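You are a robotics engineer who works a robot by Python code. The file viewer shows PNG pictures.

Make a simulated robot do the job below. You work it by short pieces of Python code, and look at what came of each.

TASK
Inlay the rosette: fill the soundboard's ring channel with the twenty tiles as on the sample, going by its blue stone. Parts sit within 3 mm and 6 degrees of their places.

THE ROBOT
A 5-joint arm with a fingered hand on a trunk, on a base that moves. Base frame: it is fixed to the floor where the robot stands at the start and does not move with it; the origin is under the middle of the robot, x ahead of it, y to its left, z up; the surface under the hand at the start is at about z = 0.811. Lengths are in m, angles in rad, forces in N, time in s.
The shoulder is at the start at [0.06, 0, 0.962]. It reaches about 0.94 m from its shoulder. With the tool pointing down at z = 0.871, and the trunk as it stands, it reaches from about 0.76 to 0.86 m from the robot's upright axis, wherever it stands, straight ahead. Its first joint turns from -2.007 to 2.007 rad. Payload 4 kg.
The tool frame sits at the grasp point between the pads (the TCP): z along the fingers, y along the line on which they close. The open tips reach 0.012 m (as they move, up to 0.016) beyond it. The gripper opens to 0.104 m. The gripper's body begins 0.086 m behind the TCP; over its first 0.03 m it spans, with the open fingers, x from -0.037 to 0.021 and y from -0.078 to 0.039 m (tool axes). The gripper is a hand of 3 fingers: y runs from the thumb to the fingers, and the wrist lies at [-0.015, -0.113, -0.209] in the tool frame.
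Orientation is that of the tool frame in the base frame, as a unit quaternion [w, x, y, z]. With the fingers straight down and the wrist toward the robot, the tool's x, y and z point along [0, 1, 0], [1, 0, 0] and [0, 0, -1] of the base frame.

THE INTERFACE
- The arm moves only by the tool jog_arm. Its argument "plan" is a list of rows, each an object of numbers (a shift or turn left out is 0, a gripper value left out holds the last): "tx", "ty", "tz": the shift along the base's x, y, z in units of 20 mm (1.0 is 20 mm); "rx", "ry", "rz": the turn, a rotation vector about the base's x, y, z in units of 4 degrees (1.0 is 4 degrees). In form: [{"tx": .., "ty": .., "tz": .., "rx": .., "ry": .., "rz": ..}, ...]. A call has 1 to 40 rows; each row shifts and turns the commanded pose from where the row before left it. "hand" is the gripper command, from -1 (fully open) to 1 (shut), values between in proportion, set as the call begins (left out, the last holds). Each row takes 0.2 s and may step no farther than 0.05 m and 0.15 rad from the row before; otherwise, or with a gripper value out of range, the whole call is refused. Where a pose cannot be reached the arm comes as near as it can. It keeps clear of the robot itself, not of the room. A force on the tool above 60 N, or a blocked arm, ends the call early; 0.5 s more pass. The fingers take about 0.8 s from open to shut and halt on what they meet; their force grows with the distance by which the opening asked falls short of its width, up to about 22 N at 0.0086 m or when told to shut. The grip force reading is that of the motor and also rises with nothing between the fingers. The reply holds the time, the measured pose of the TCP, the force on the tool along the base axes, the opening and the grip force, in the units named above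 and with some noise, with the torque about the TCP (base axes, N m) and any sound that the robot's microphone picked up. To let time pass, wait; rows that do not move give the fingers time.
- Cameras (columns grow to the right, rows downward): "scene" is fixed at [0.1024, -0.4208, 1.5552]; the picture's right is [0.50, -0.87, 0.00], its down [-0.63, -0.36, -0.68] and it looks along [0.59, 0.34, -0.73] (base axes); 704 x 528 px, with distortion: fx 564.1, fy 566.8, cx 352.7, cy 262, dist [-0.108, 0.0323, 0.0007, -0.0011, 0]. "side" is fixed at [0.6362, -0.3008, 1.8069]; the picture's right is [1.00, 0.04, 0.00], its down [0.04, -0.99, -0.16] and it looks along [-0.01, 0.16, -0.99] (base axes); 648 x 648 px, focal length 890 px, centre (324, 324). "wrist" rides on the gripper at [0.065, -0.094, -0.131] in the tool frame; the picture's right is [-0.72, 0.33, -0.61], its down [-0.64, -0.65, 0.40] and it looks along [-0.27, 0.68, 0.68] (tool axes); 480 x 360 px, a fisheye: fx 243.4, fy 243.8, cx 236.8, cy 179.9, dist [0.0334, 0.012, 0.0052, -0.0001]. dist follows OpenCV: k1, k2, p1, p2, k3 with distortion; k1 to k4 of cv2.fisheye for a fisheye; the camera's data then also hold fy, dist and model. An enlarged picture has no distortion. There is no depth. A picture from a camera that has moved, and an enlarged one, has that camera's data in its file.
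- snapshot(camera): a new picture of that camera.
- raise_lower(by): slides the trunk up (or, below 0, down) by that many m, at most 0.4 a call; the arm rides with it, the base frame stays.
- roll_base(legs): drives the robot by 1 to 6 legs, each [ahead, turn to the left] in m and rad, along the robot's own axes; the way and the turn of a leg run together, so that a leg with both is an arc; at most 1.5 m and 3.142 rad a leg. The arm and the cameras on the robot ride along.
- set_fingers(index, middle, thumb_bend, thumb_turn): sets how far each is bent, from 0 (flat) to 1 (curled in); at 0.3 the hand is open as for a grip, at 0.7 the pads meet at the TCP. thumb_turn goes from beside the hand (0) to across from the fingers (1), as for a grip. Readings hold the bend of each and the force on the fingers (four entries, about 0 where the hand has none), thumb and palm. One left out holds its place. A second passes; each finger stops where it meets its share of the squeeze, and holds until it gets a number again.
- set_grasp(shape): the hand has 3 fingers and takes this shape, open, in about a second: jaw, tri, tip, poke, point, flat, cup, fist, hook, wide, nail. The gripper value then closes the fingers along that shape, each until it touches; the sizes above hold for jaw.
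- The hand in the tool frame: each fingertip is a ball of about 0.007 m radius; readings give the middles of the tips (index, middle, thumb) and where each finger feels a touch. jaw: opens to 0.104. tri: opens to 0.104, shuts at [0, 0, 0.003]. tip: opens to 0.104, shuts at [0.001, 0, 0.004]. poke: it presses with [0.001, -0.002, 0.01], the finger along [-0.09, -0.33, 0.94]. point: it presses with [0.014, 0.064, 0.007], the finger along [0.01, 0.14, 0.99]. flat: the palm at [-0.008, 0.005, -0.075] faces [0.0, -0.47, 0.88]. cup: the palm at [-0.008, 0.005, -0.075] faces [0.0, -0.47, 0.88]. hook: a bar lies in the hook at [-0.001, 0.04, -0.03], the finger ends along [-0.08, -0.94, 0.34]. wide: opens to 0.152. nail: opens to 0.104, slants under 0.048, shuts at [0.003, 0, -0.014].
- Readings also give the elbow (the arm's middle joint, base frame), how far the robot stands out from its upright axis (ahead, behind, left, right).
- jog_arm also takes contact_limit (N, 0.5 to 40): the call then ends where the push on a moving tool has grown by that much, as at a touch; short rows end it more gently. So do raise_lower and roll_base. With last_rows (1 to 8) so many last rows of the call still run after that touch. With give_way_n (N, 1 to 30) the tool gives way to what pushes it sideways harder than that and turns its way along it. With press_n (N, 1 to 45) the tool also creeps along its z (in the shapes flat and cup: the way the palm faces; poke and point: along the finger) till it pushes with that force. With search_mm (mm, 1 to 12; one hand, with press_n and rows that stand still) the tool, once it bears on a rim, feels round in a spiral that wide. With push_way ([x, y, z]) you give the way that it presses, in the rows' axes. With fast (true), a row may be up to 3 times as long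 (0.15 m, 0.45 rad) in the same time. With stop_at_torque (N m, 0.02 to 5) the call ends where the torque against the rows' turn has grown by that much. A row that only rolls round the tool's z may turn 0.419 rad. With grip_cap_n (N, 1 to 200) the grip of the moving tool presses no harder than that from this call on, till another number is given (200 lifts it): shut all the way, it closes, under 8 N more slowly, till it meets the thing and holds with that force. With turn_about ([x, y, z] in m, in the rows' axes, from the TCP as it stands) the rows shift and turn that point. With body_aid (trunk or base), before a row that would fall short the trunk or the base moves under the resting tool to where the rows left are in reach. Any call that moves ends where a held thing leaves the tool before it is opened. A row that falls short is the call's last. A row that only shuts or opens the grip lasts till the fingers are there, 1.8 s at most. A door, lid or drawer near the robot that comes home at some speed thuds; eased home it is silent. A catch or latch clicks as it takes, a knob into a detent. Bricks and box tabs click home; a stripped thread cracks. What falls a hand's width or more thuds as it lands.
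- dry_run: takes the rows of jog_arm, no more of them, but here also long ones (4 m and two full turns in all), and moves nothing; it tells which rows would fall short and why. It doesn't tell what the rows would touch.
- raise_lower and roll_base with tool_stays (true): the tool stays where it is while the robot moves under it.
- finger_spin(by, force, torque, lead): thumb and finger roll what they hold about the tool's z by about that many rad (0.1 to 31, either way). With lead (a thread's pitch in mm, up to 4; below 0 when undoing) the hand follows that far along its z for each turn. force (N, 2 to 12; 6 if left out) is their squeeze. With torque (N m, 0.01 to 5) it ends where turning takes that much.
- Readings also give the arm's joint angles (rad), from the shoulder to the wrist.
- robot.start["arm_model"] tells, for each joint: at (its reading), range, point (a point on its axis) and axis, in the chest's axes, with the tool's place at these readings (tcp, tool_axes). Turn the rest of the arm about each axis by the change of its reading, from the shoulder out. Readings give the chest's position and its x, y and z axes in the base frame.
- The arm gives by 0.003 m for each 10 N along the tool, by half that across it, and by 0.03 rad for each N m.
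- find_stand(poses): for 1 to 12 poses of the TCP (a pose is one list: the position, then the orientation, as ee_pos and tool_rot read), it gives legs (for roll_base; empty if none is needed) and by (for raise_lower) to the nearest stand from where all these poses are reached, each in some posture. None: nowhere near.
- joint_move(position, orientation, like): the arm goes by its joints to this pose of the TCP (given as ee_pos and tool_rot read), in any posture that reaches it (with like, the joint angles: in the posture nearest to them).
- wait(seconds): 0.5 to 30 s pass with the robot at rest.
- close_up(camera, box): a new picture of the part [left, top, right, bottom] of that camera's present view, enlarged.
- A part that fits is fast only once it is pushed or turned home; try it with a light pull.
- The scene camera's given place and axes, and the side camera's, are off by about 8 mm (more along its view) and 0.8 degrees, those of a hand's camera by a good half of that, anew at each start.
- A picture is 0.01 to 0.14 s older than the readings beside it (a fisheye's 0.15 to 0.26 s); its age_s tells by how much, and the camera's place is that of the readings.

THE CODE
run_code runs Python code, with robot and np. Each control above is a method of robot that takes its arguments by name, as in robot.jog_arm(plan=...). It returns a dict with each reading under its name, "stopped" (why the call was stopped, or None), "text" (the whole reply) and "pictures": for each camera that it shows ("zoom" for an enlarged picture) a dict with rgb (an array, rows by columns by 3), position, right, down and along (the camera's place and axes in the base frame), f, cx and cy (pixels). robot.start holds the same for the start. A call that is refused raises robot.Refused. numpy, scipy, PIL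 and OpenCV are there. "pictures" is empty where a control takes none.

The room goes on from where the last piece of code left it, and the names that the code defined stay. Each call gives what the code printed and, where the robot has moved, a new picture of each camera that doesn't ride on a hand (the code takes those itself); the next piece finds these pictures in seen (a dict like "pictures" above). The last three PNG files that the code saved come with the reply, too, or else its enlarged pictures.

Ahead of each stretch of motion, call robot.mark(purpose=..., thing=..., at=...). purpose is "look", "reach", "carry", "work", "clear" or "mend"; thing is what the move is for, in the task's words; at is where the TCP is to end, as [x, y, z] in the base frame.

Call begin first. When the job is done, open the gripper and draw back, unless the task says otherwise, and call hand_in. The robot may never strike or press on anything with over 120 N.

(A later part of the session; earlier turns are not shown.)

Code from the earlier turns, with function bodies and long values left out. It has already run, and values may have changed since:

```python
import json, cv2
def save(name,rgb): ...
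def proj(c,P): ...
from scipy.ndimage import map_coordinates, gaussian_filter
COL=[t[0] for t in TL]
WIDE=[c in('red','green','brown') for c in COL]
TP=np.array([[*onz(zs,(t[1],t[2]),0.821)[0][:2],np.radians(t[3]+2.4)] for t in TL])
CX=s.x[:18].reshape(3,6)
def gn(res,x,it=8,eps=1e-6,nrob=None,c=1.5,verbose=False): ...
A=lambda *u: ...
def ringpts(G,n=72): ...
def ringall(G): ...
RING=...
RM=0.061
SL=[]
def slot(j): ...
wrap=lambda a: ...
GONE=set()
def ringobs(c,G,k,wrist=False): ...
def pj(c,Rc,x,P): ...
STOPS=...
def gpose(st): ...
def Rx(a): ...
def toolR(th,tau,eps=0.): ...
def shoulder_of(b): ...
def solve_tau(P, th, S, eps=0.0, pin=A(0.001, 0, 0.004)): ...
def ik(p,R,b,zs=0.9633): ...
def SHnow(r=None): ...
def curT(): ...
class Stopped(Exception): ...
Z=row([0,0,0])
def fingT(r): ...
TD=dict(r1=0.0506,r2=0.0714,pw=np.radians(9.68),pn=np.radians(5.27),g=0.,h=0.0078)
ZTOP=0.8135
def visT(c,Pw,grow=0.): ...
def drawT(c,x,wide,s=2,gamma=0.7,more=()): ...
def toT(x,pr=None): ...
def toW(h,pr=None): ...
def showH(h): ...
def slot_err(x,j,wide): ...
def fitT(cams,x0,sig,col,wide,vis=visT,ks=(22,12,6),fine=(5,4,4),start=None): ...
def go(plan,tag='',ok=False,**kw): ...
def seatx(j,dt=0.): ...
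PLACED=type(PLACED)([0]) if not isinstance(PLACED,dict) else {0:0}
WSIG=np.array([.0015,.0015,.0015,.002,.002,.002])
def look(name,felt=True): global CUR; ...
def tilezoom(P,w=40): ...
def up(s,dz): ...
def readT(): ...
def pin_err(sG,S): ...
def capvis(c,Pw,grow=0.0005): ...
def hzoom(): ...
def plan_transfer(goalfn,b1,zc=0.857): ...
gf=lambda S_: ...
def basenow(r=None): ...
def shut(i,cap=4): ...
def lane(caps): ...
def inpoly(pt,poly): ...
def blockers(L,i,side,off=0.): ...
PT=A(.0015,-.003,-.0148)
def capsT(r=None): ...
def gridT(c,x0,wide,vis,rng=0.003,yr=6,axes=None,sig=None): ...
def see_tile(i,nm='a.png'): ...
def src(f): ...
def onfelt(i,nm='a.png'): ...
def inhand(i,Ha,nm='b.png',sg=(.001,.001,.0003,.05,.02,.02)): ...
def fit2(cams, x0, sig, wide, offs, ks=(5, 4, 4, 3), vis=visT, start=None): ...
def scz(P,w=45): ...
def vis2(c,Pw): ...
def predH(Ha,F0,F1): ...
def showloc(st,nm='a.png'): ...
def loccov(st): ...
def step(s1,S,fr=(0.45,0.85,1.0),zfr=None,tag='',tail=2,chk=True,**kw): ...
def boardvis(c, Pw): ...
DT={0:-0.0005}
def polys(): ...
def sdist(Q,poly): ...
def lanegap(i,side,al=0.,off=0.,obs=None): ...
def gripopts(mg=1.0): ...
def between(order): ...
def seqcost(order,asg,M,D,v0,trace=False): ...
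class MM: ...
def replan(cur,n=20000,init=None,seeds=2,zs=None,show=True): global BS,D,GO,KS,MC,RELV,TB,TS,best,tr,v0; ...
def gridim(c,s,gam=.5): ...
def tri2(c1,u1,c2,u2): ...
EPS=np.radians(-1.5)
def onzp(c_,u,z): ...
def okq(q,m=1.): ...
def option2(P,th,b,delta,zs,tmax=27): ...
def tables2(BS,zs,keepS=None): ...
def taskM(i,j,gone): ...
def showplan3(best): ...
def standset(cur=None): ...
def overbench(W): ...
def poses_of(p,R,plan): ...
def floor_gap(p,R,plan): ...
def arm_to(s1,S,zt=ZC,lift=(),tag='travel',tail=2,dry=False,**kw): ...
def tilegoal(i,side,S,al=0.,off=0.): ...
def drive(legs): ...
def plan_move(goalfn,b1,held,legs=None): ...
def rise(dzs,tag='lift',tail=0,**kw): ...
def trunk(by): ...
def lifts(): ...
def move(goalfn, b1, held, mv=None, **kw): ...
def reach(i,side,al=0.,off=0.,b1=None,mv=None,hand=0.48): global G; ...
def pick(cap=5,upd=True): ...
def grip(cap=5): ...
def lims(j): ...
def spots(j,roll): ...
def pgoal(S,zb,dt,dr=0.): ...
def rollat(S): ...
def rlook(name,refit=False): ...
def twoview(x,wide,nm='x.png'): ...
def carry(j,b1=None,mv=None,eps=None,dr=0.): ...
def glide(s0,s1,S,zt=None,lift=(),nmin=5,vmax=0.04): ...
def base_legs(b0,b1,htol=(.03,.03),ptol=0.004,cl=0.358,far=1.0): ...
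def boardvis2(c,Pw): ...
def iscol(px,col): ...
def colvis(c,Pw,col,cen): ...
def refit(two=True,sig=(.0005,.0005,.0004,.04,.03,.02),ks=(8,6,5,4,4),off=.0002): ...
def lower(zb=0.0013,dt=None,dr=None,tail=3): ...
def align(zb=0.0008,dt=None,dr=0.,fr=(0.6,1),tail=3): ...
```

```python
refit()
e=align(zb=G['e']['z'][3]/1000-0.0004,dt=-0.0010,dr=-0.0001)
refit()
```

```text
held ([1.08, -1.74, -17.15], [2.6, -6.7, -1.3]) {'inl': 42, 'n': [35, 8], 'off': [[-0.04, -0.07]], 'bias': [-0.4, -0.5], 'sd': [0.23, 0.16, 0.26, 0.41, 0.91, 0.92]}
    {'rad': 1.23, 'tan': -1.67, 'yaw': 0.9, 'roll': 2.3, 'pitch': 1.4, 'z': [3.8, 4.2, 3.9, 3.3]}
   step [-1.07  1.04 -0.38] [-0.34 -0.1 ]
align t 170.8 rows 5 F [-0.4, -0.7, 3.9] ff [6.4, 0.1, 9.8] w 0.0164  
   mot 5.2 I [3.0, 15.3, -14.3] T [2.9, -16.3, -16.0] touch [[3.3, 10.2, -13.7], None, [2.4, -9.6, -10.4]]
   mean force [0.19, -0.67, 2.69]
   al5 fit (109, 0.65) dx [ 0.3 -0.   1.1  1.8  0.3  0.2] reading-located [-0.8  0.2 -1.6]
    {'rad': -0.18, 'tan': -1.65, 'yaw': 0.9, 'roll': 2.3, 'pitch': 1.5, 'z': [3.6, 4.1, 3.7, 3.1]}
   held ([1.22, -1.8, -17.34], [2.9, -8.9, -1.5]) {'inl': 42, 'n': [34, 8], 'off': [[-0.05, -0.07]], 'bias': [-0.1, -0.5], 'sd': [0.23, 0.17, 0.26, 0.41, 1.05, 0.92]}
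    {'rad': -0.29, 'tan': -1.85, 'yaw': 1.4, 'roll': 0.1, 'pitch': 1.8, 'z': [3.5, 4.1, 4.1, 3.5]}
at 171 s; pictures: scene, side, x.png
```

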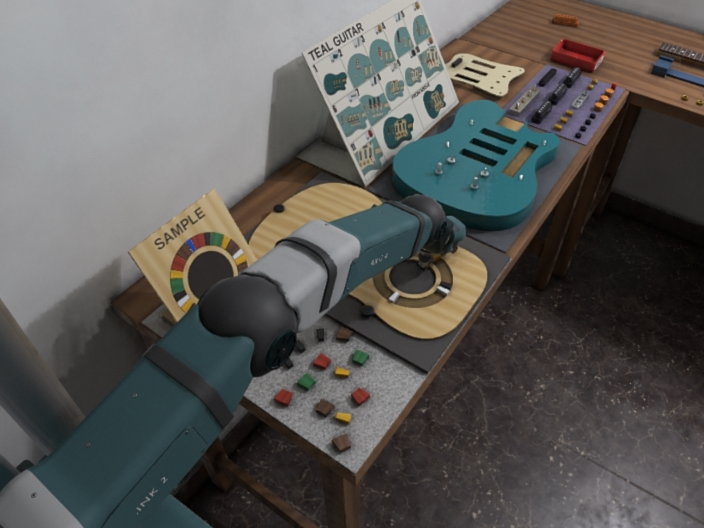

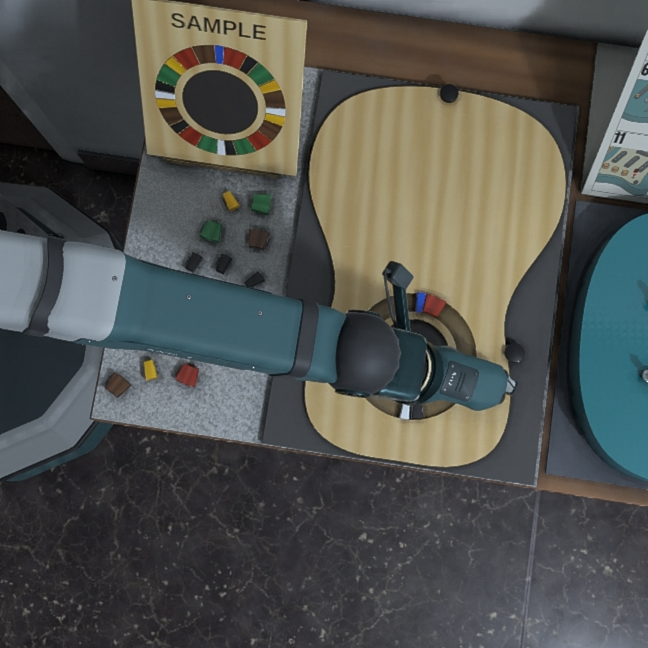

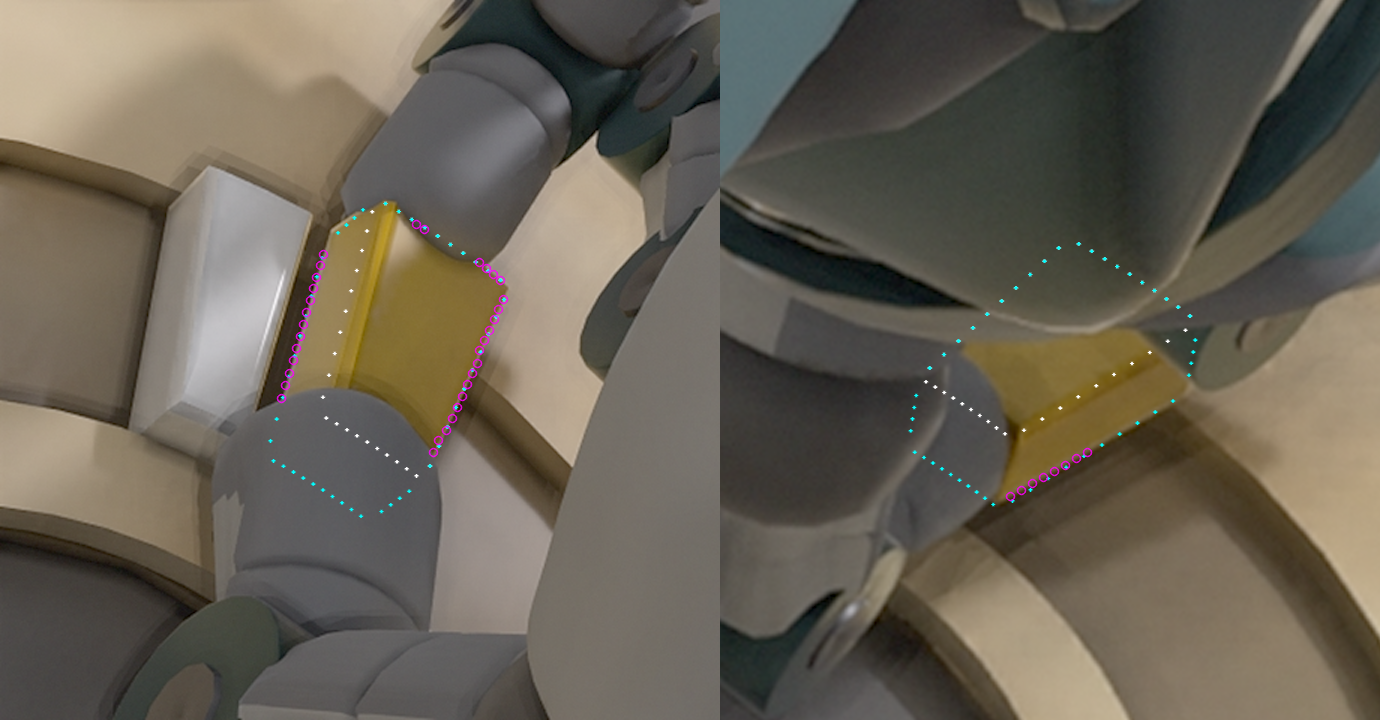

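```python
def seatfit(j,dt0,cams,i):
    boardvis.skip=j; best_=None
    for d in dt0+np.arange(-3,3.1,1.5)/1000:
        x=fit2(cams,seatx(j,d),np.array((.002,.002,.002,.08,.1,.15)),WIDE[i],(0,.0002),ks=(12,9,6,5,4),vis=lambda c,P:(capvis(c,P,0.001) if c is cams[0] else colvis(c,P,COL[i],seatx(j,d)[:3]-[0,0,.003]))&boardvis2(c,P))
        if best_ is None or fit2.info['inl']>best_[0]: best_=(fit2.info['inl'],x,dict(fit2.info),fitT.ob)
    boardvis.skip=None; fitT.ob=best_[3]; return best_[1],best_[2]
def release(hand=0.52):
    i,j=G['i'],G['j']; p,R=curT(); robot.mark(purpose='clear',thing=COL[i]+' tile',at=(p+[0,0,.03]).round(3).tolist())
    r=go([Z,Z,Z],'open',hand=hand); fingT(r); PLACED[j]=i; DT[j]=G['e']['tan']/1000; look('open%d'%j,felt=False); seat(j)
def seat(j):
    i=PLACED[j]; cams=[tilezoom(seatx(j,DT[j])[:3]),scz(seatx(j)[:3])]; x,inf=seatfit(j,DT[j],cams,i); e={k:(v if k=='z' else float(v)) for k,v in slot_err(x,j,WIDE[i]).items()}; print('   seated?',e,inf); DT[j]=e['tan']/1000; G['seat']=x
    u=(proj(cams[1],x[:3])[0]*3).astype(int); save('x.png',np.hstack([drawT(cams[0],x,WIDE[i],1.5,gamma=.6),drawT(cams[1],x,WIDE[i],3,gamma=.6)[u[1]-340:u[1]+380,u[0]-330:u[0]+330]]))
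release()
```

```text
open t 172.0 rows 3 F [0.7, -0.5, -0.1] ff [0.1, 0.0, 0.1] w 0.0247  
   mot 0.0 I [1.5, 19.9, -12.7] T [2.2, -21.3, -14.3] touch -
   open5 fit (109, 0.64) dx [ 0.4 -1.5  0.8  1.5  0.5 -1.1] reading-located [-0.2  0.6 -1.1]
   seated? {'rad': -0.02, 'tan': -0.92, 'yaw': -1.5, 'roll': -0.1, 'pitch': -0.2, 'z': [-2.7, -2.7, -2.7, -2.6]} {'inl': 44, 'n': [31, 13], 'off': [[0.01, 0.01]], 'bias': [0.7, 0.1], 'sd': [0.31, 0.24, 0.41, 0.41, 0.91, 1.18]}
at 172 s; pictures: scene, side, x.png
```

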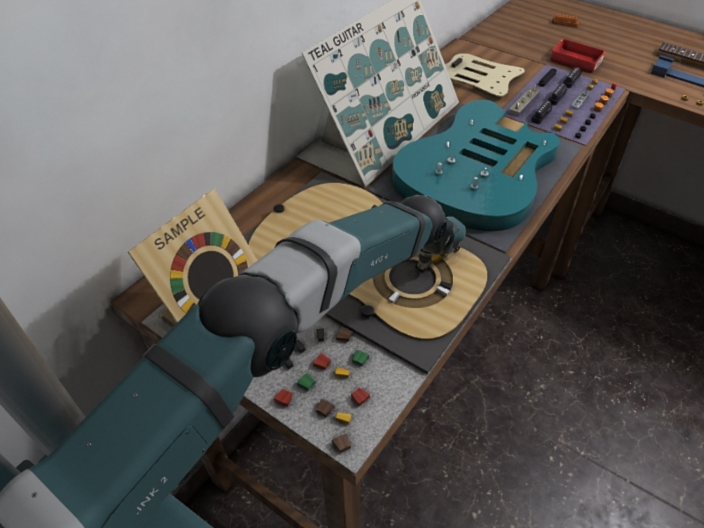

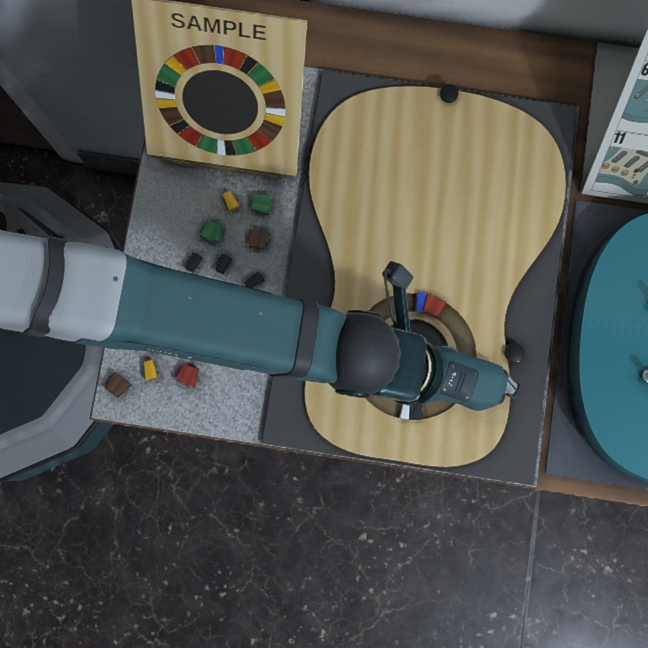

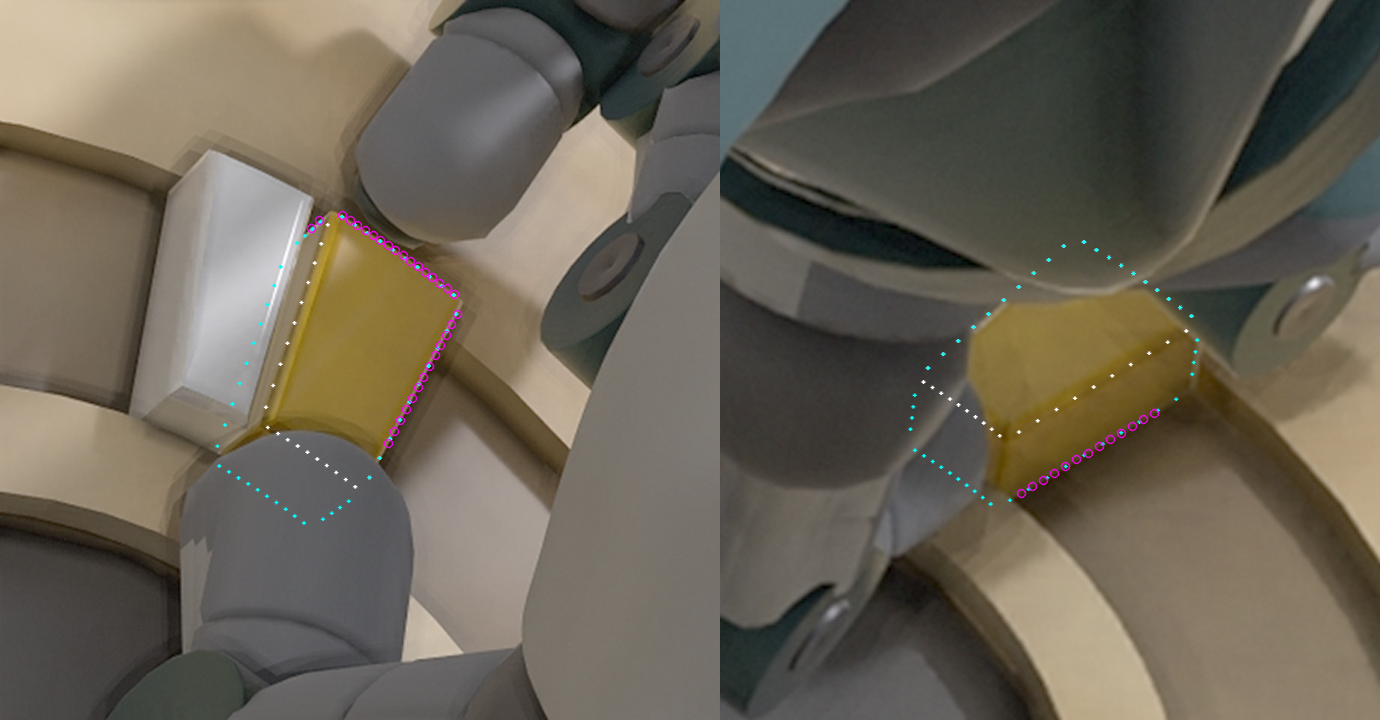

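```python
def preview(i,j,side,als,bp=None,bs=None,dz=0.):
    for al in als:
        o=[]
        for b,P,th in ((bp,np.r_[TP[i][:2],ZTOP],TP[i][2]),(bs,np.r_[slot(j)[:2],RING['z']+.009],slot(j)[2])):
            b=basenow() if b is None else b; th=th+side*np.pi+np.radians(al); zs=SHnow()[2]+dz; s=solve_tau(P,th,shoulder_of(b),EPS,PT)
            if s is None: o.append('-'); continue
            R=toolR(th,s[0],EPS); q=ik(P-R@PT,R,b,zs); o.append('tau %5.1f %s %s'%(np.degrees(s[0]),'ok' if okq(q,.3) else 'NO',None if q is None else q[:6].round(2).tolist()))
        print('al',al,*o,{k:round(d,1) for k,d in lanegap(i,side,np.radians(al)).items() if d<4})
preview(10,4,0,(-5,0))
reach(10,0,al=-3)
```

```text
al -5 tau  -2.1 ok [-1.51, 0.54, 2.36, -0.43, -0.05, 0.33] tau  -5.2 ok [-1.58, 1.32, 0.62, 0.52, -0.14, 0.68] {}
al 0 tau  -5.7 ok [-1.52, 0.53, 2.36, -0.43, -0.16, 0.33] tau  -9.1 ok [-1.58, 1.32, 0.64, 0.5, -0.25, 0.68] {}
   travel rows 15 gap 0.037 floor 0.016
travel t 175.6 rows 17 F [0.4, 0.3, 0.6] ff [0.0, 0.0, 0.1] w 0.0267  
   hover10 fit (428, 0.46) dx [-1.3 -1.1  1.2  1.4  1.1 -0.3] reading-located [-0.4  0.4 -1. ]
   tile 10 moved [-0.23  0.09] -0.7 39 [46]
   pin err along 0.19 across 0.82 z 18.51 [-0.37 -0.3 ]
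   tau -3.5 lanes {}
at 176 s; pictures: scene, side, a.png
```

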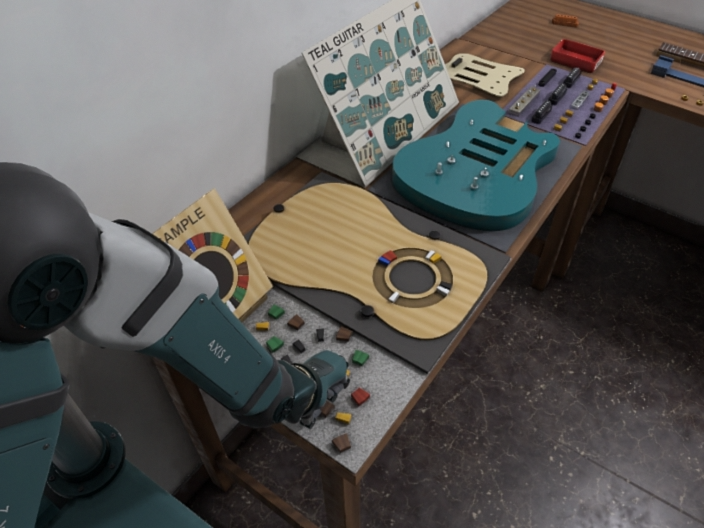

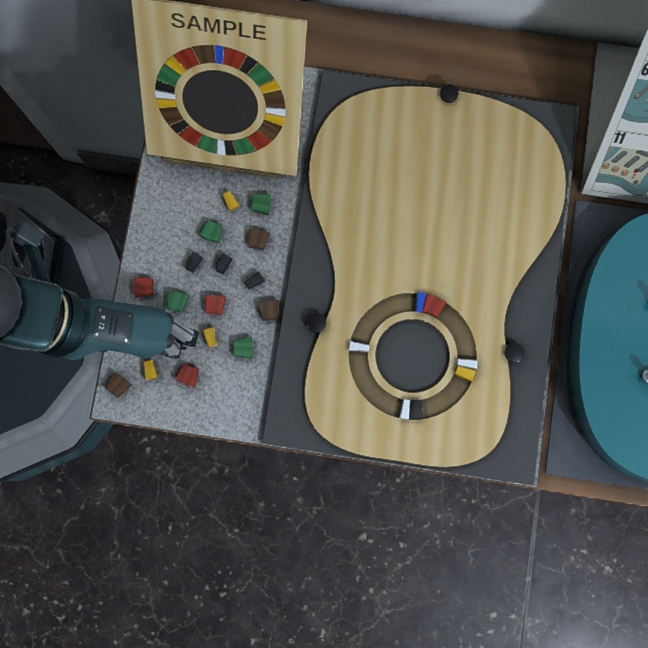

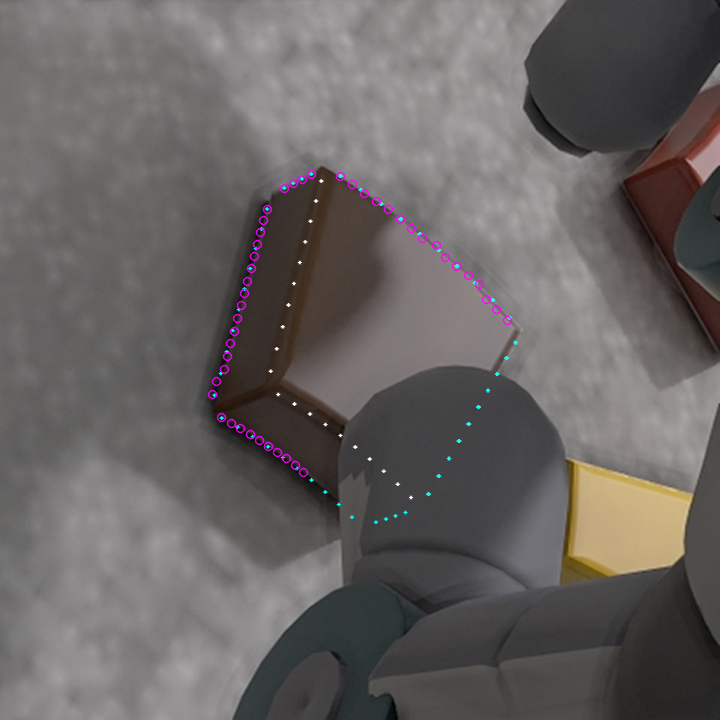

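```python
def pick(cap=5,upd=True,dz=-0.0008):
    i=G['i']; S=SHnow()
    if upd: TP[i]=[G['x'][0],G['x'][1],G['x'][3]]
    sG,tau=tilegoal(i,G['side'],S,G['al'],G['off']); G['tau']=tau
    step(up(sG,dz),S,fr=(0.7,1,1,1),zfr=(.25,.55,.85,1),tag='down',tail=0,contact_limit=5)
    r=go([Z,Z,Z],'press',press_n=3); fingT(r); look('down%d'%i); e=pin_err(sG,S); y=curT()[1][:2,1]
    if e[2]>1.0 or abs(e[:2]@[-y[1],y[0]])>(2.5 if WIDE[i] else 1.8): save('a.png',hzoom()['rgb']); raise Stopped('not down')
    grip(cap)
def grip(cap=5):
    i=G['i']; r=go([Z,Z,Z],'shut',hand=1,grip_cap_n=cap,press_n=3); fingT(r); GONE.add(i); look('shut%d'%i); Ha=onfelt(i,'y.png'); ia=cv2.imread('y.png')[...,::-1]; G['Ha']=Ha
    if not 0.014<r['grip_width']<0.0215: GONE.discard(i); raise Stopped('width')
    robot.mark(purpose='carry',thing=COL[i]+' tile',at=G.get('at') or [round(RING['x'],3),round(RING['y'],3),0.811])
    r=rise([.004,.008,.008,.005],tail=2); fingT(r); look('lift%d'%i)
    G['H']=inhand(i,(Ha[0]+A(0,-.0002,.0003),Rx(.01)@Ha[1]),'y.png',sg=(.0004,.0004,.0005,.06,.03,.02)); save('y.png',cv2.resize(np.hstack([ia,cv2.imread('y.png')[...,::-1]]),None,fx=.75,fy=.75,interpolation=cv2.INTER_AREA))
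    ff=r['finger forces']
    if min(ff[0],ff[4])<1.5 or fitT.info['inl']<0.55*fitT.info['n'][0] or np.linalg.norm(G['H'][0]-Ha[0])>0.0015: raise Stopped('check the grip')
def setat(j): G['at']=[*slot(j)[:2].round(3).tolist(),0.811]
setat(4); pick(); carry(4,eps=-1.0)
```

```text
step [ -0.47  -0.72 -19.31] [-0.5   0.27]
down t 176.8 rows 4 F [-0.3, -0.6, 0.4] ff [0.5, 0.0, 0.0] w 0.0269  
press t 177.7 rows 3 F [1.1, 0.9, 2.8] ff [1.9, 0.0, 0.9] w 0.0273  
   mot 0.0 I [1.9, 20.9, -13.7] T [1.5, -22.1, -16.0] touch [[6.0, 17.4, -7.1], None, [1.5, -22.8, -7.4]]
   down10 fit (313, 0.48) dx [ 1.1 -0.8 -0.   1.9  0.3  0.6] reading-located [-1.3 -0.4 -0.2]
   pin err along 0.28 across -0.39 z -1.99 [0.01 0.23]
shut t 178.8 rows 3 F [-1.0, 0.2, 2.0] ff [6.1, 0.0, 5.8] w 0.0184  
   mot 5.0 I [2.2, 14.8, -15.0] T [2.9, -17.2, -16.5] touch [[4.0, 10.5, -11.6], None, [2.4, -11.6, -11.7]]
   shut10 fit (300, 0.47) dx [ 0.8 -1.2  0.4  2.   0.4  0.8] reading-located [-0.7  0.1 -0.8]
   on felt ([2.51, -2.82, -17.35], [1.6, 2.8, -3.5]) 45 [49] [0.1, 0.07, 0.1, 0.25, 0.26, 0.25]
lift t 180.2 rows 6 F [0.6, -0.1, -0.5] ff [5.1, 0.0, 5.1] w 0.0171  
   mot 5.1 I [2.2, 14.8, -15.0] T [3.2, -16.9, -15.0] touch [[2.0, 10.4, -12.8], None, [1.9, -10.5, -11.4]]
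   lift10 fit (444, 0.41) dx [-1.  -0.6  0.2  1.1  0.1 -0.6] reading-located [-0.9 -1.2 -0.7]
   held ([2.67, -2.74, -17.22], [0.8, 1.8, -1.2]) 45 [46] bias -0.91
   travel rows 13 gap 0.034 floor 0.009
travel t 183.4 rows 15 F [0.2, -0.2, 0.6] ff [4.7, 0.0, 4.9] w 0.017  
   mot 5.4 I [2.2, 14.8, -15.0] T [3.2, -16.9, -15.0] touch [[2.9, 9.2, -12.7], None, [2.0, -10.4, -13.1]]
   hover4 fit (136, 0.65) dx [-0.8 -0.9 -0.2  0.5 -2.   0.5] reading-located [-0.1  0.1 -0.2]
    {'rad': -0.26, 'tan': 2.05, 'yaw': -0.7, 'roll': -6.8, 'pitch': 0.1, 'z': [7.5, 7.9, 9.9, 10.3]}
   spots [   1.19   -0.01 9000.  ] ik [-1.58  1.33  0.61  0.53 -0.22  0.68  0.  ]
at 183 s; pictures: scene, side, y.png, x.png
```

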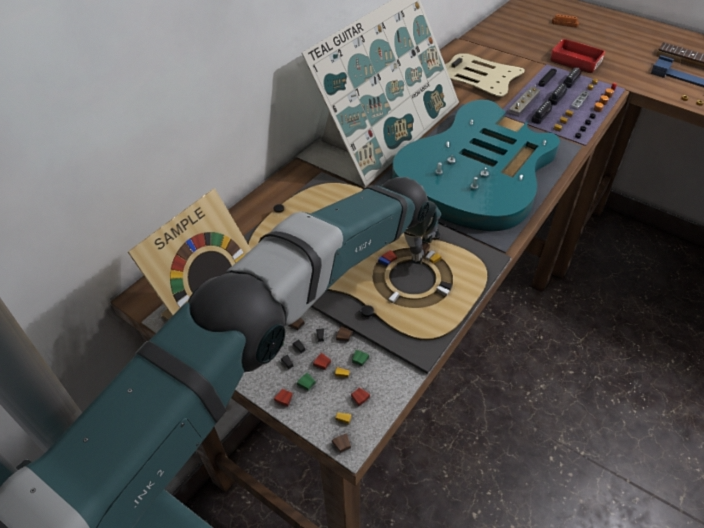

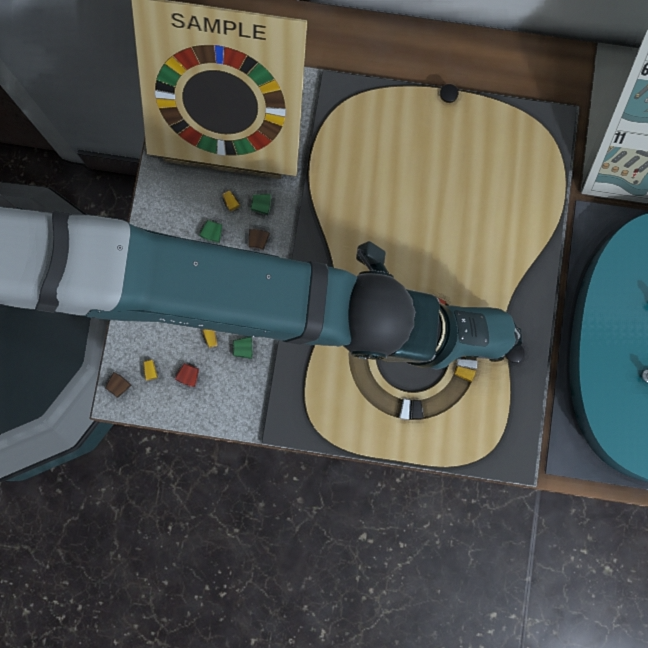

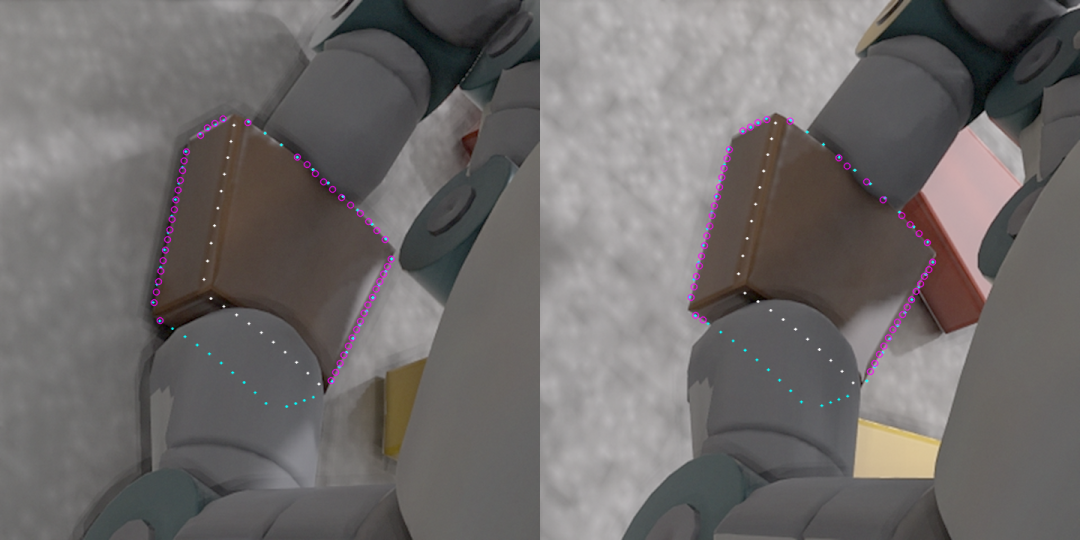

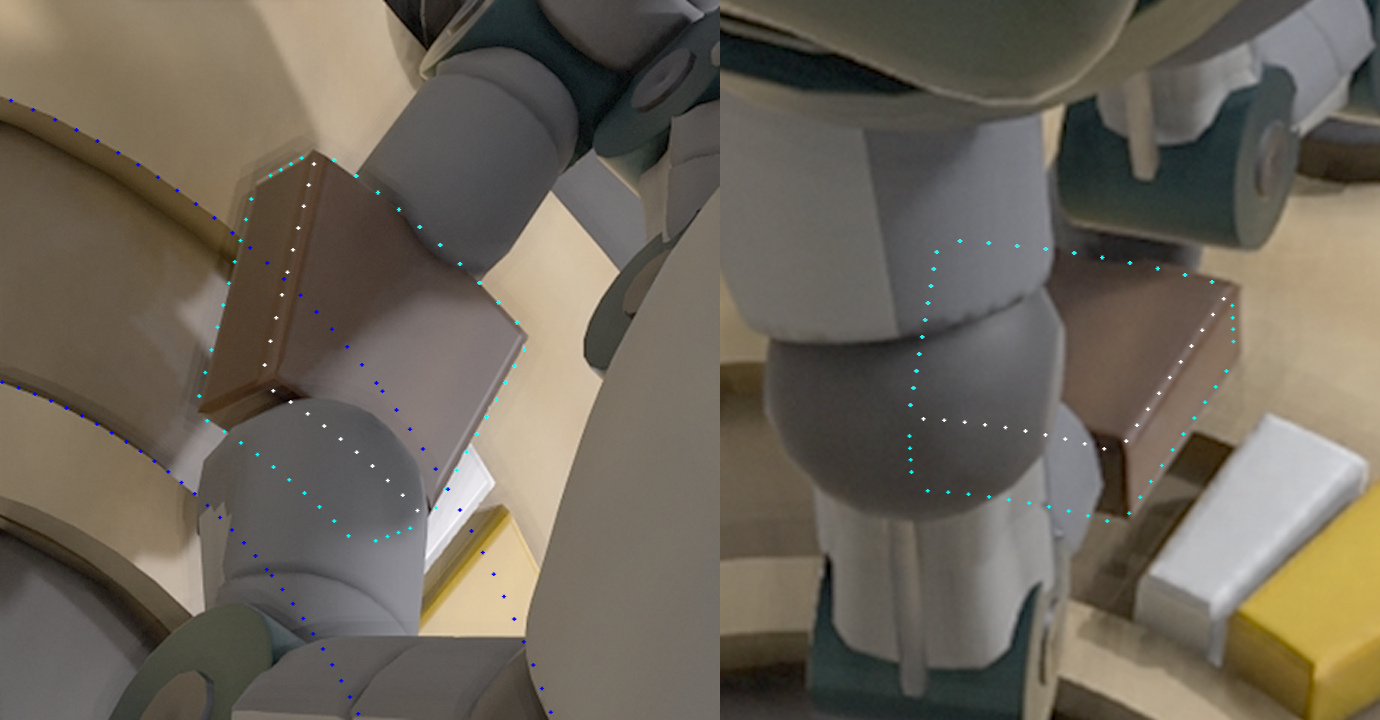

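```python
e=lower(zb=0.001,dt=0.0008,dr=-0.0005)
```

```text
step [-0.05 -1.27 -6.53] [-0.35  0.12]
lower t 184.7 rows 6 F [-0.1, 0.3, 0.1] ff [4.7, 0.0, 4.8] w 0.0168  
   mot 5.0 I [2.2, 14.8, -15.0] T [2.3, -17.3, -15.3] touch [[1.3, 10.5, -11.4], None, [1.8, -10.7, -12.6]]
   low4 fit (131, 0.68) dx [-1.7  0.3  0.8 -0.7 -0.4 -0.6] reading-located [-1.3  0.  -0.1]
    {'rad': 0.35, 'tan': 0.88, 'yaw': 0.1, 'roll': -6.6, 'pitch': -0.1, 'z': [2.1, 2.4, 4.4, 4.8]}
at 185 s; pictures: scene, side, x.png
```

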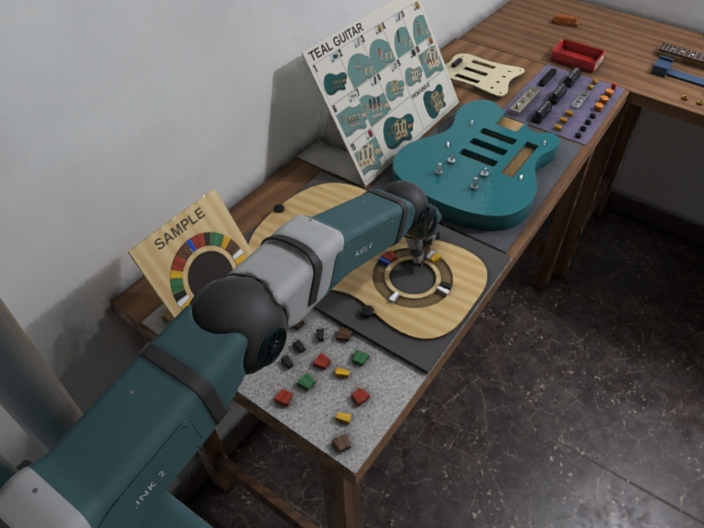

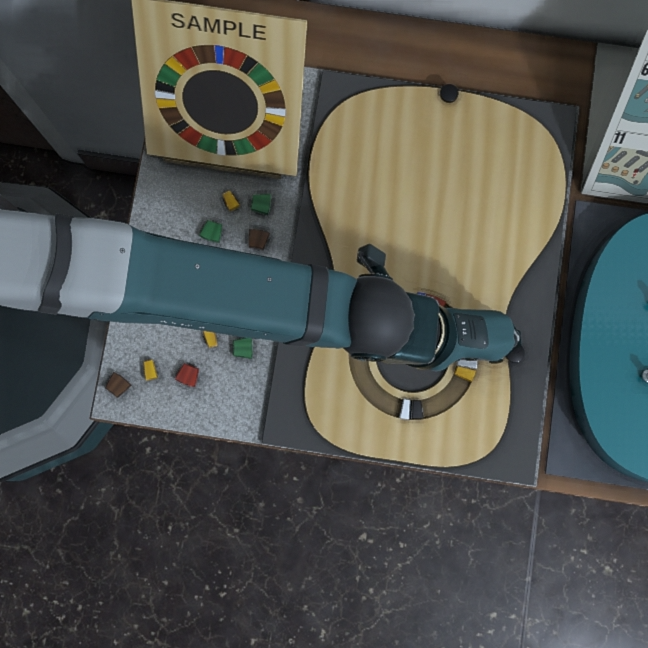

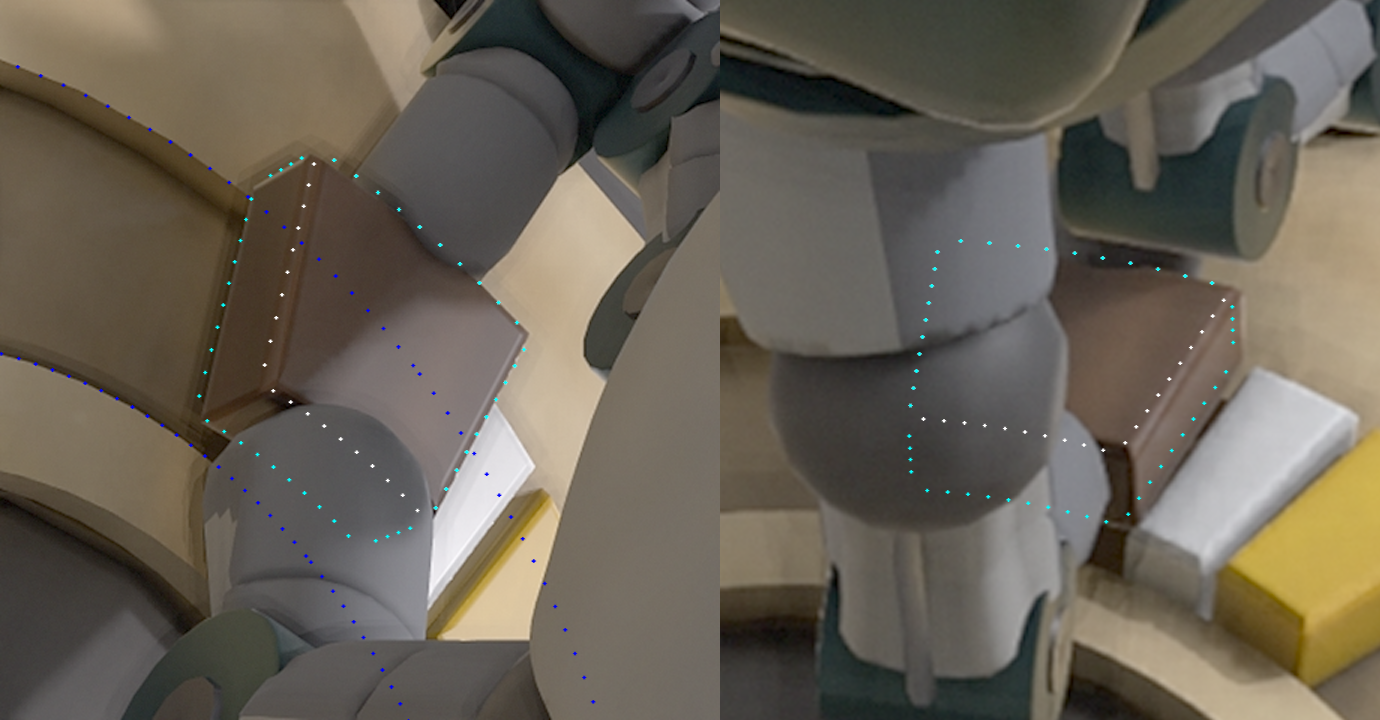

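```python
refit(sig=(.001,.001,.001,.04,.06,.03),ks=(10,8,6,5,4,4)); showloc(STOPS[-1],'a.png')
```

```text
held ([2.19, -2.42, -16.54], [0.4, 1.2, -3.1]) {'inl': 54, 'n': [47, 8], 'off': [[-0.04, 0.14]], 'bias': [-0.6, 0.9], 'sd': [0.28, 0.19, 0.29, 0.41, 0.68, 0.58]}
    {'rad': 0.72, 'tan': 0.23, 'yaw': 2.6, 'roll': -7.2, 'pitch': -0.2, 'z': [1.4, 1.7, 3.9, 4.4]}
at 185 s; pictures: x.png, a.png
```

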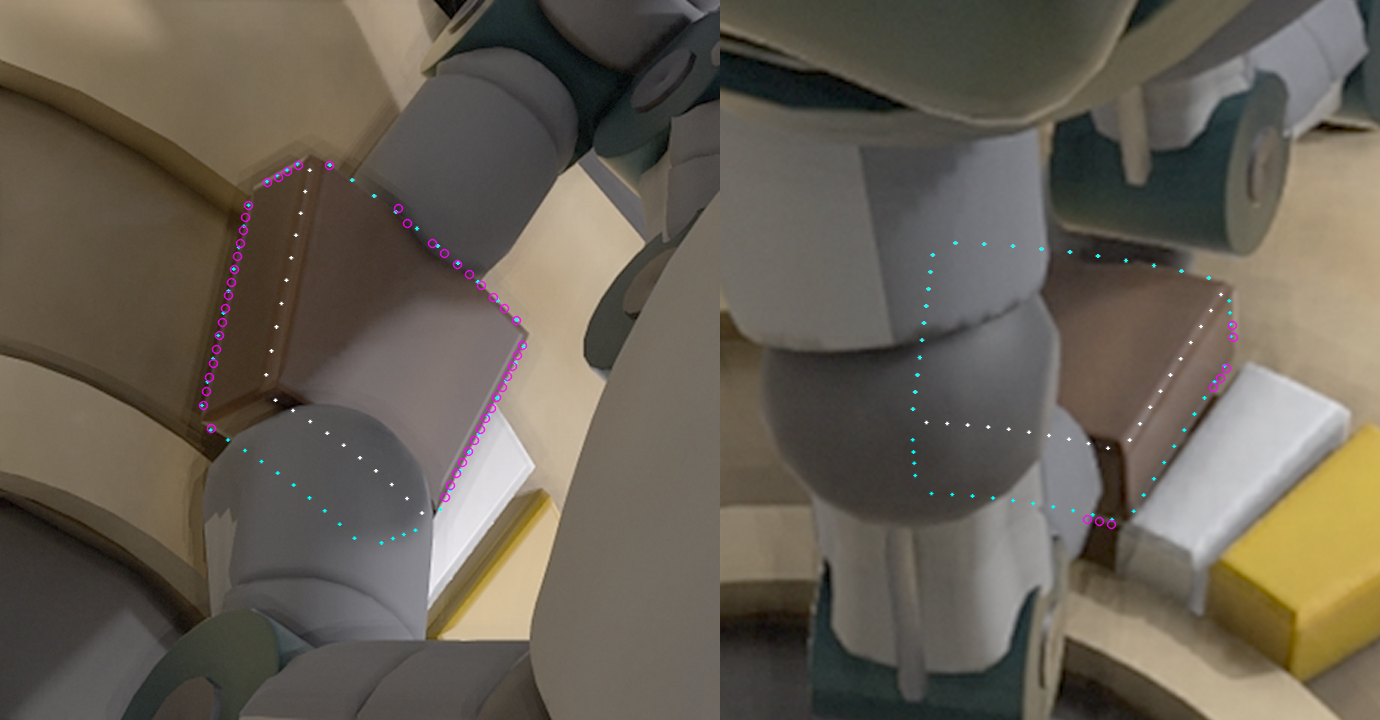

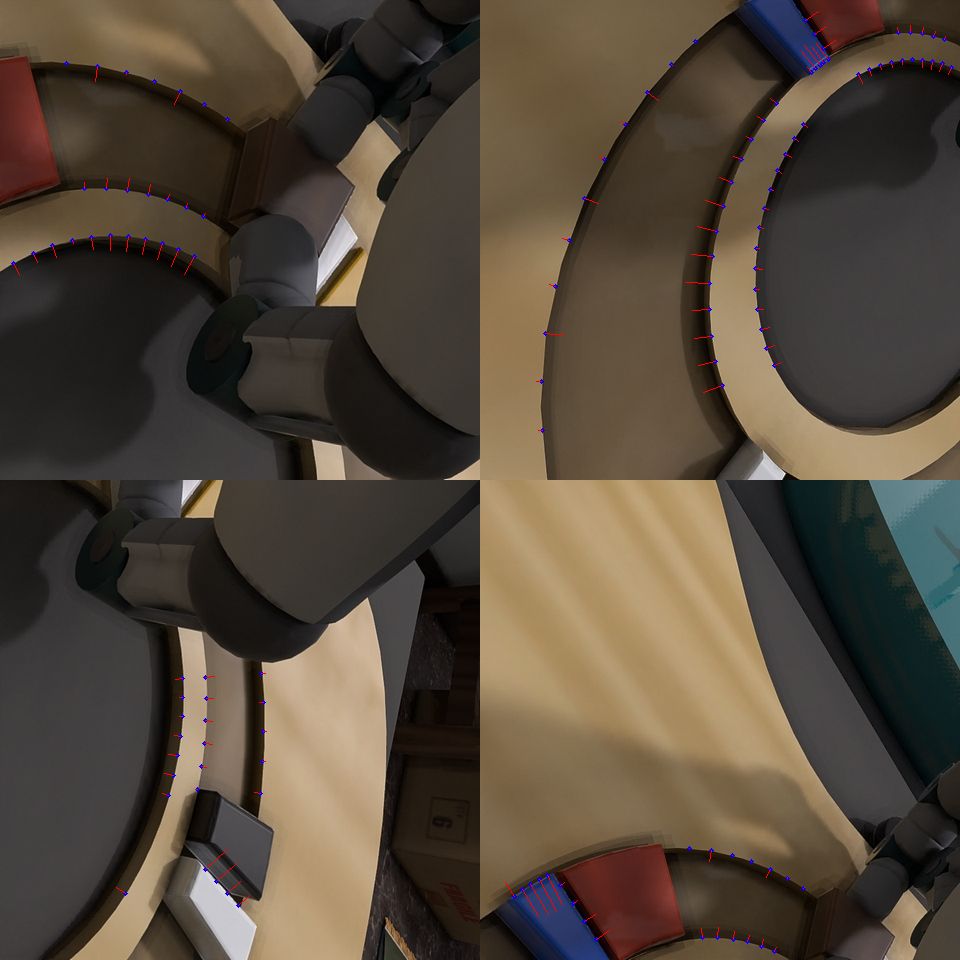

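```python
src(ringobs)
sts=[s for s in STOPS if s['name'] in('hover9','low9b','low9e','hover5','al5','hover4','low4')]
def ringres(st,x,G_):
    RP=ringall(G_); nr=len(ringpts(G_)[0]); o=[]
    for e in st['obs']:
        if e['ring']:
            E,n,ok=e['ring']; ok=ok.copy(); ok[nr:]=False; o.append(((pj(e['c'],e['R'],CX[2]+x,RP[ok])-E[ok])*n[ok]).sum(1)/0.45)
    return np.concatenate(o)
def res_all(y):
    G_=dict(RING,ri=RING['ri']+y[0],rh=RING['rh']+y[1],ro=RING['ro']+y[2]); o=np.concatenate([ringres(s,y[3+6*k:9+6*k],G_) for k,s in enumerate(sts)]); res_all.n=len(o)
    return np.r_[o,y[3:]/np.tile(WSIG,len(sts)),(y[0]+y[1]+y[2])/0.00002]
y=np.r_[0,0,0,np.concatenate([s['dx'] for s in sts])]; res_all(y); y2,f,C=gn(res_all,y,it=4,nrob=res_all.n); print((y2[:3]*1000).round(3),np.median(abs(f[:res_all.n])))
for k,s in enumerate(sts):
    a=gpose(s)[0]; b=gpose(dict(s,dx=y2[3+6*k:9+6*k]))[0]; print(s['name'],((b-a)*1000).round(2))
```

```text
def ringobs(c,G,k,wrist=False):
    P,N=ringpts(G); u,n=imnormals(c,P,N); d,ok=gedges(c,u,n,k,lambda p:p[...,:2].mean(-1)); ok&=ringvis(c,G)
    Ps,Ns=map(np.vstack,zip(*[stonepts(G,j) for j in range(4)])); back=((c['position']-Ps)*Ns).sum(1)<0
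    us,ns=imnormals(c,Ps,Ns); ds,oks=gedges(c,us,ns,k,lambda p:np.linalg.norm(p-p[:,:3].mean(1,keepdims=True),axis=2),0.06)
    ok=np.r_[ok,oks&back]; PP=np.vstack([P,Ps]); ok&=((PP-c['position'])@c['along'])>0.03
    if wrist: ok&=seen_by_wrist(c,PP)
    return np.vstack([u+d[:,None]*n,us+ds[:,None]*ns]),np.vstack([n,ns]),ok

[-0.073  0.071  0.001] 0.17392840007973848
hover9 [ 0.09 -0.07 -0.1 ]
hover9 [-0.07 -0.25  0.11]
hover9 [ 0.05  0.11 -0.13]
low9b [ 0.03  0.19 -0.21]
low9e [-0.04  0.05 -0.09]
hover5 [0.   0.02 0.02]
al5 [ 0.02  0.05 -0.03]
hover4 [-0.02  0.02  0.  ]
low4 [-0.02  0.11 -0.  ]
at 185 s; pictures: none, as the robot has not moved
```

```python
RING['ri']+=y2[0]; RING['rh']+=y2[1]; RING['ro']+=y2[2]
def rlook(name,two=True):
    look(name,felt=False); refit(two,sig=(.0006,.0006,.0003,.05,.04,.02)); return G['e']
e=align(zb=0.0009,dt=0.0003,dr=0.0)
```

```text
step [-0.7  -0.18 -0.81] [-2.94 -0.35]
align t 185.8 rows 5 F [0.2, -0.4, 0.1] ff [4.7, 0.0, 4.8] w 0.0168  
   mot 5.7 I [2.2, 14.8, -15.0] T [2.3, -17.3, -15.3] touch [[1.0, 9.5, -11.4], None, [0.4, -10.1, -12.7]]
   mean force [-0.4, -0.19, 0.03]
   al4 fit (133, 0.31) dx [-1.  -1.1  0.9  1.   0.4 -0.8] reading-located [-1.3 -0.2  0.6]
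   held ([2.15, -2.42, -16.46], [0.4, 1.2, -3.2]) {'inl': 50, 'n': [46, 5], 'off': [[-0.07, 0.16]], 'bias': [-0.6, 0.9], 'sd': [0.21, 0.14, 0.22, 0.39, 0.63, 0.56]}
    {'rad': -0.2, 'tan': -0.1, 'yaw': 0.4, 'roll': -5.4, 'pitch': -0.4, 'z': [0.7, 0.9, 2.5, 3.0]}
at 186 s; pictures: scene, side, x.png
```

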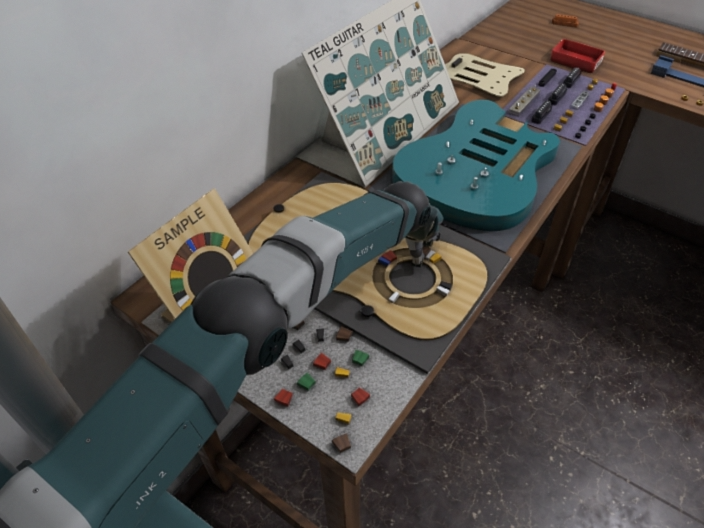

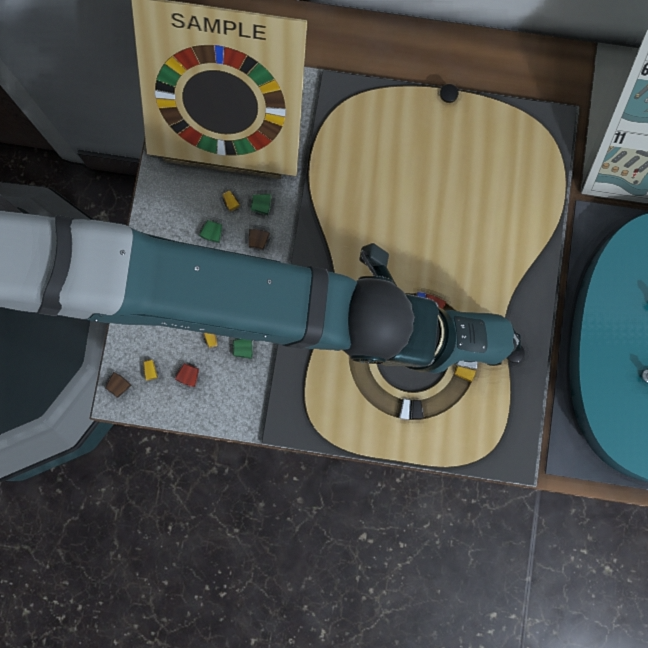

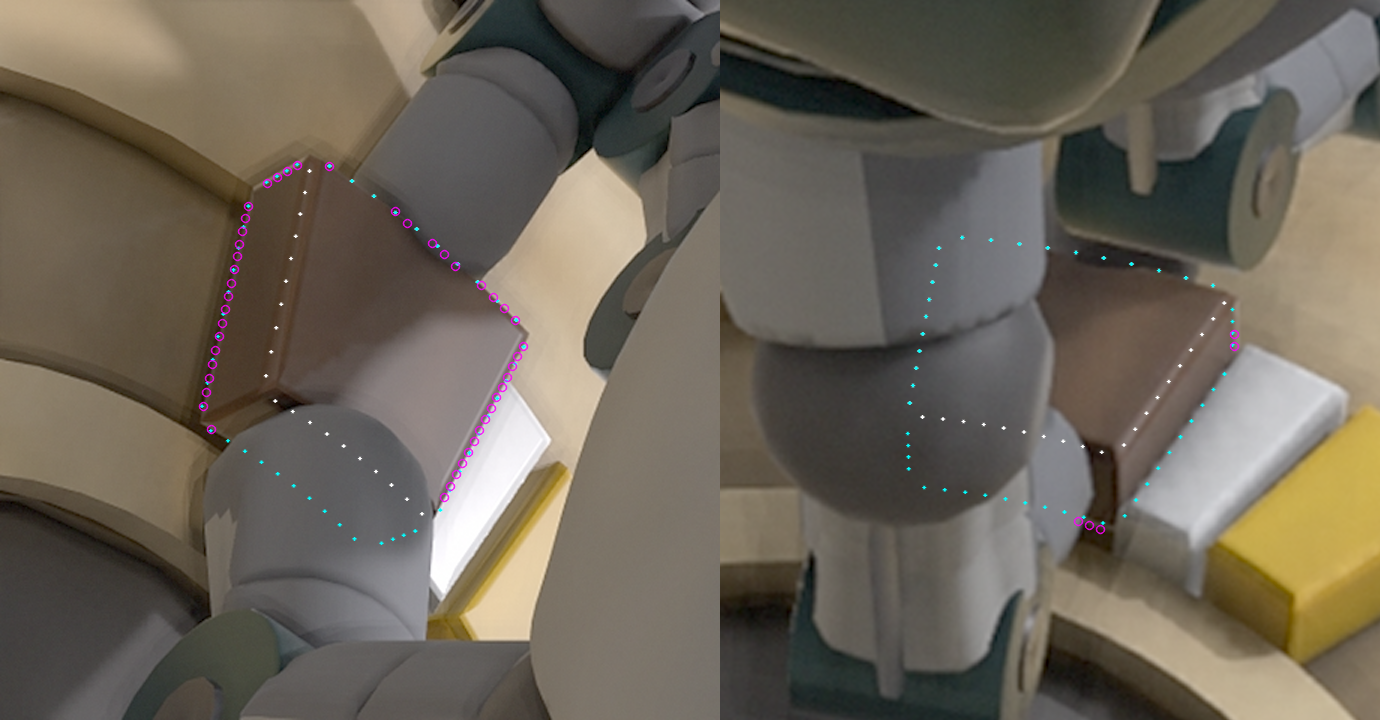

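```python
release(hand=0.55)
```

```text
open t 187.1 rows 3 F [0.2, 0.5, -0.9] ff [0.0, 0.1, 0.0] w 0.0229  
   mot 0.1 I [2.1, 19.8, -13.0] T [1.9, -20.2, -15.1] touch -
   open4 fit (133, 0.28) dx [-0.8 -1.1  0.8  0.9  0.5 -0.6] reading-located [-1.5 -0.2  0.8]
   seated? {'rad': 0.1, 'tan': 2.33, 'yaw': -0.5, 'roll': 1.7, 'pitch': -0.8, 'z': [-2.4, -2.8, -3.3, -3.2]} {'inl': 48, 'n': [46, 5], 'off': [[0.02, 0.02]], 'bias': [0.7, 0.2], 'sd': [0.38, 0.2, 0.36, 0.63, 0.83, 0.85]}
at 187 s; pictures: scene, side, x.png
```

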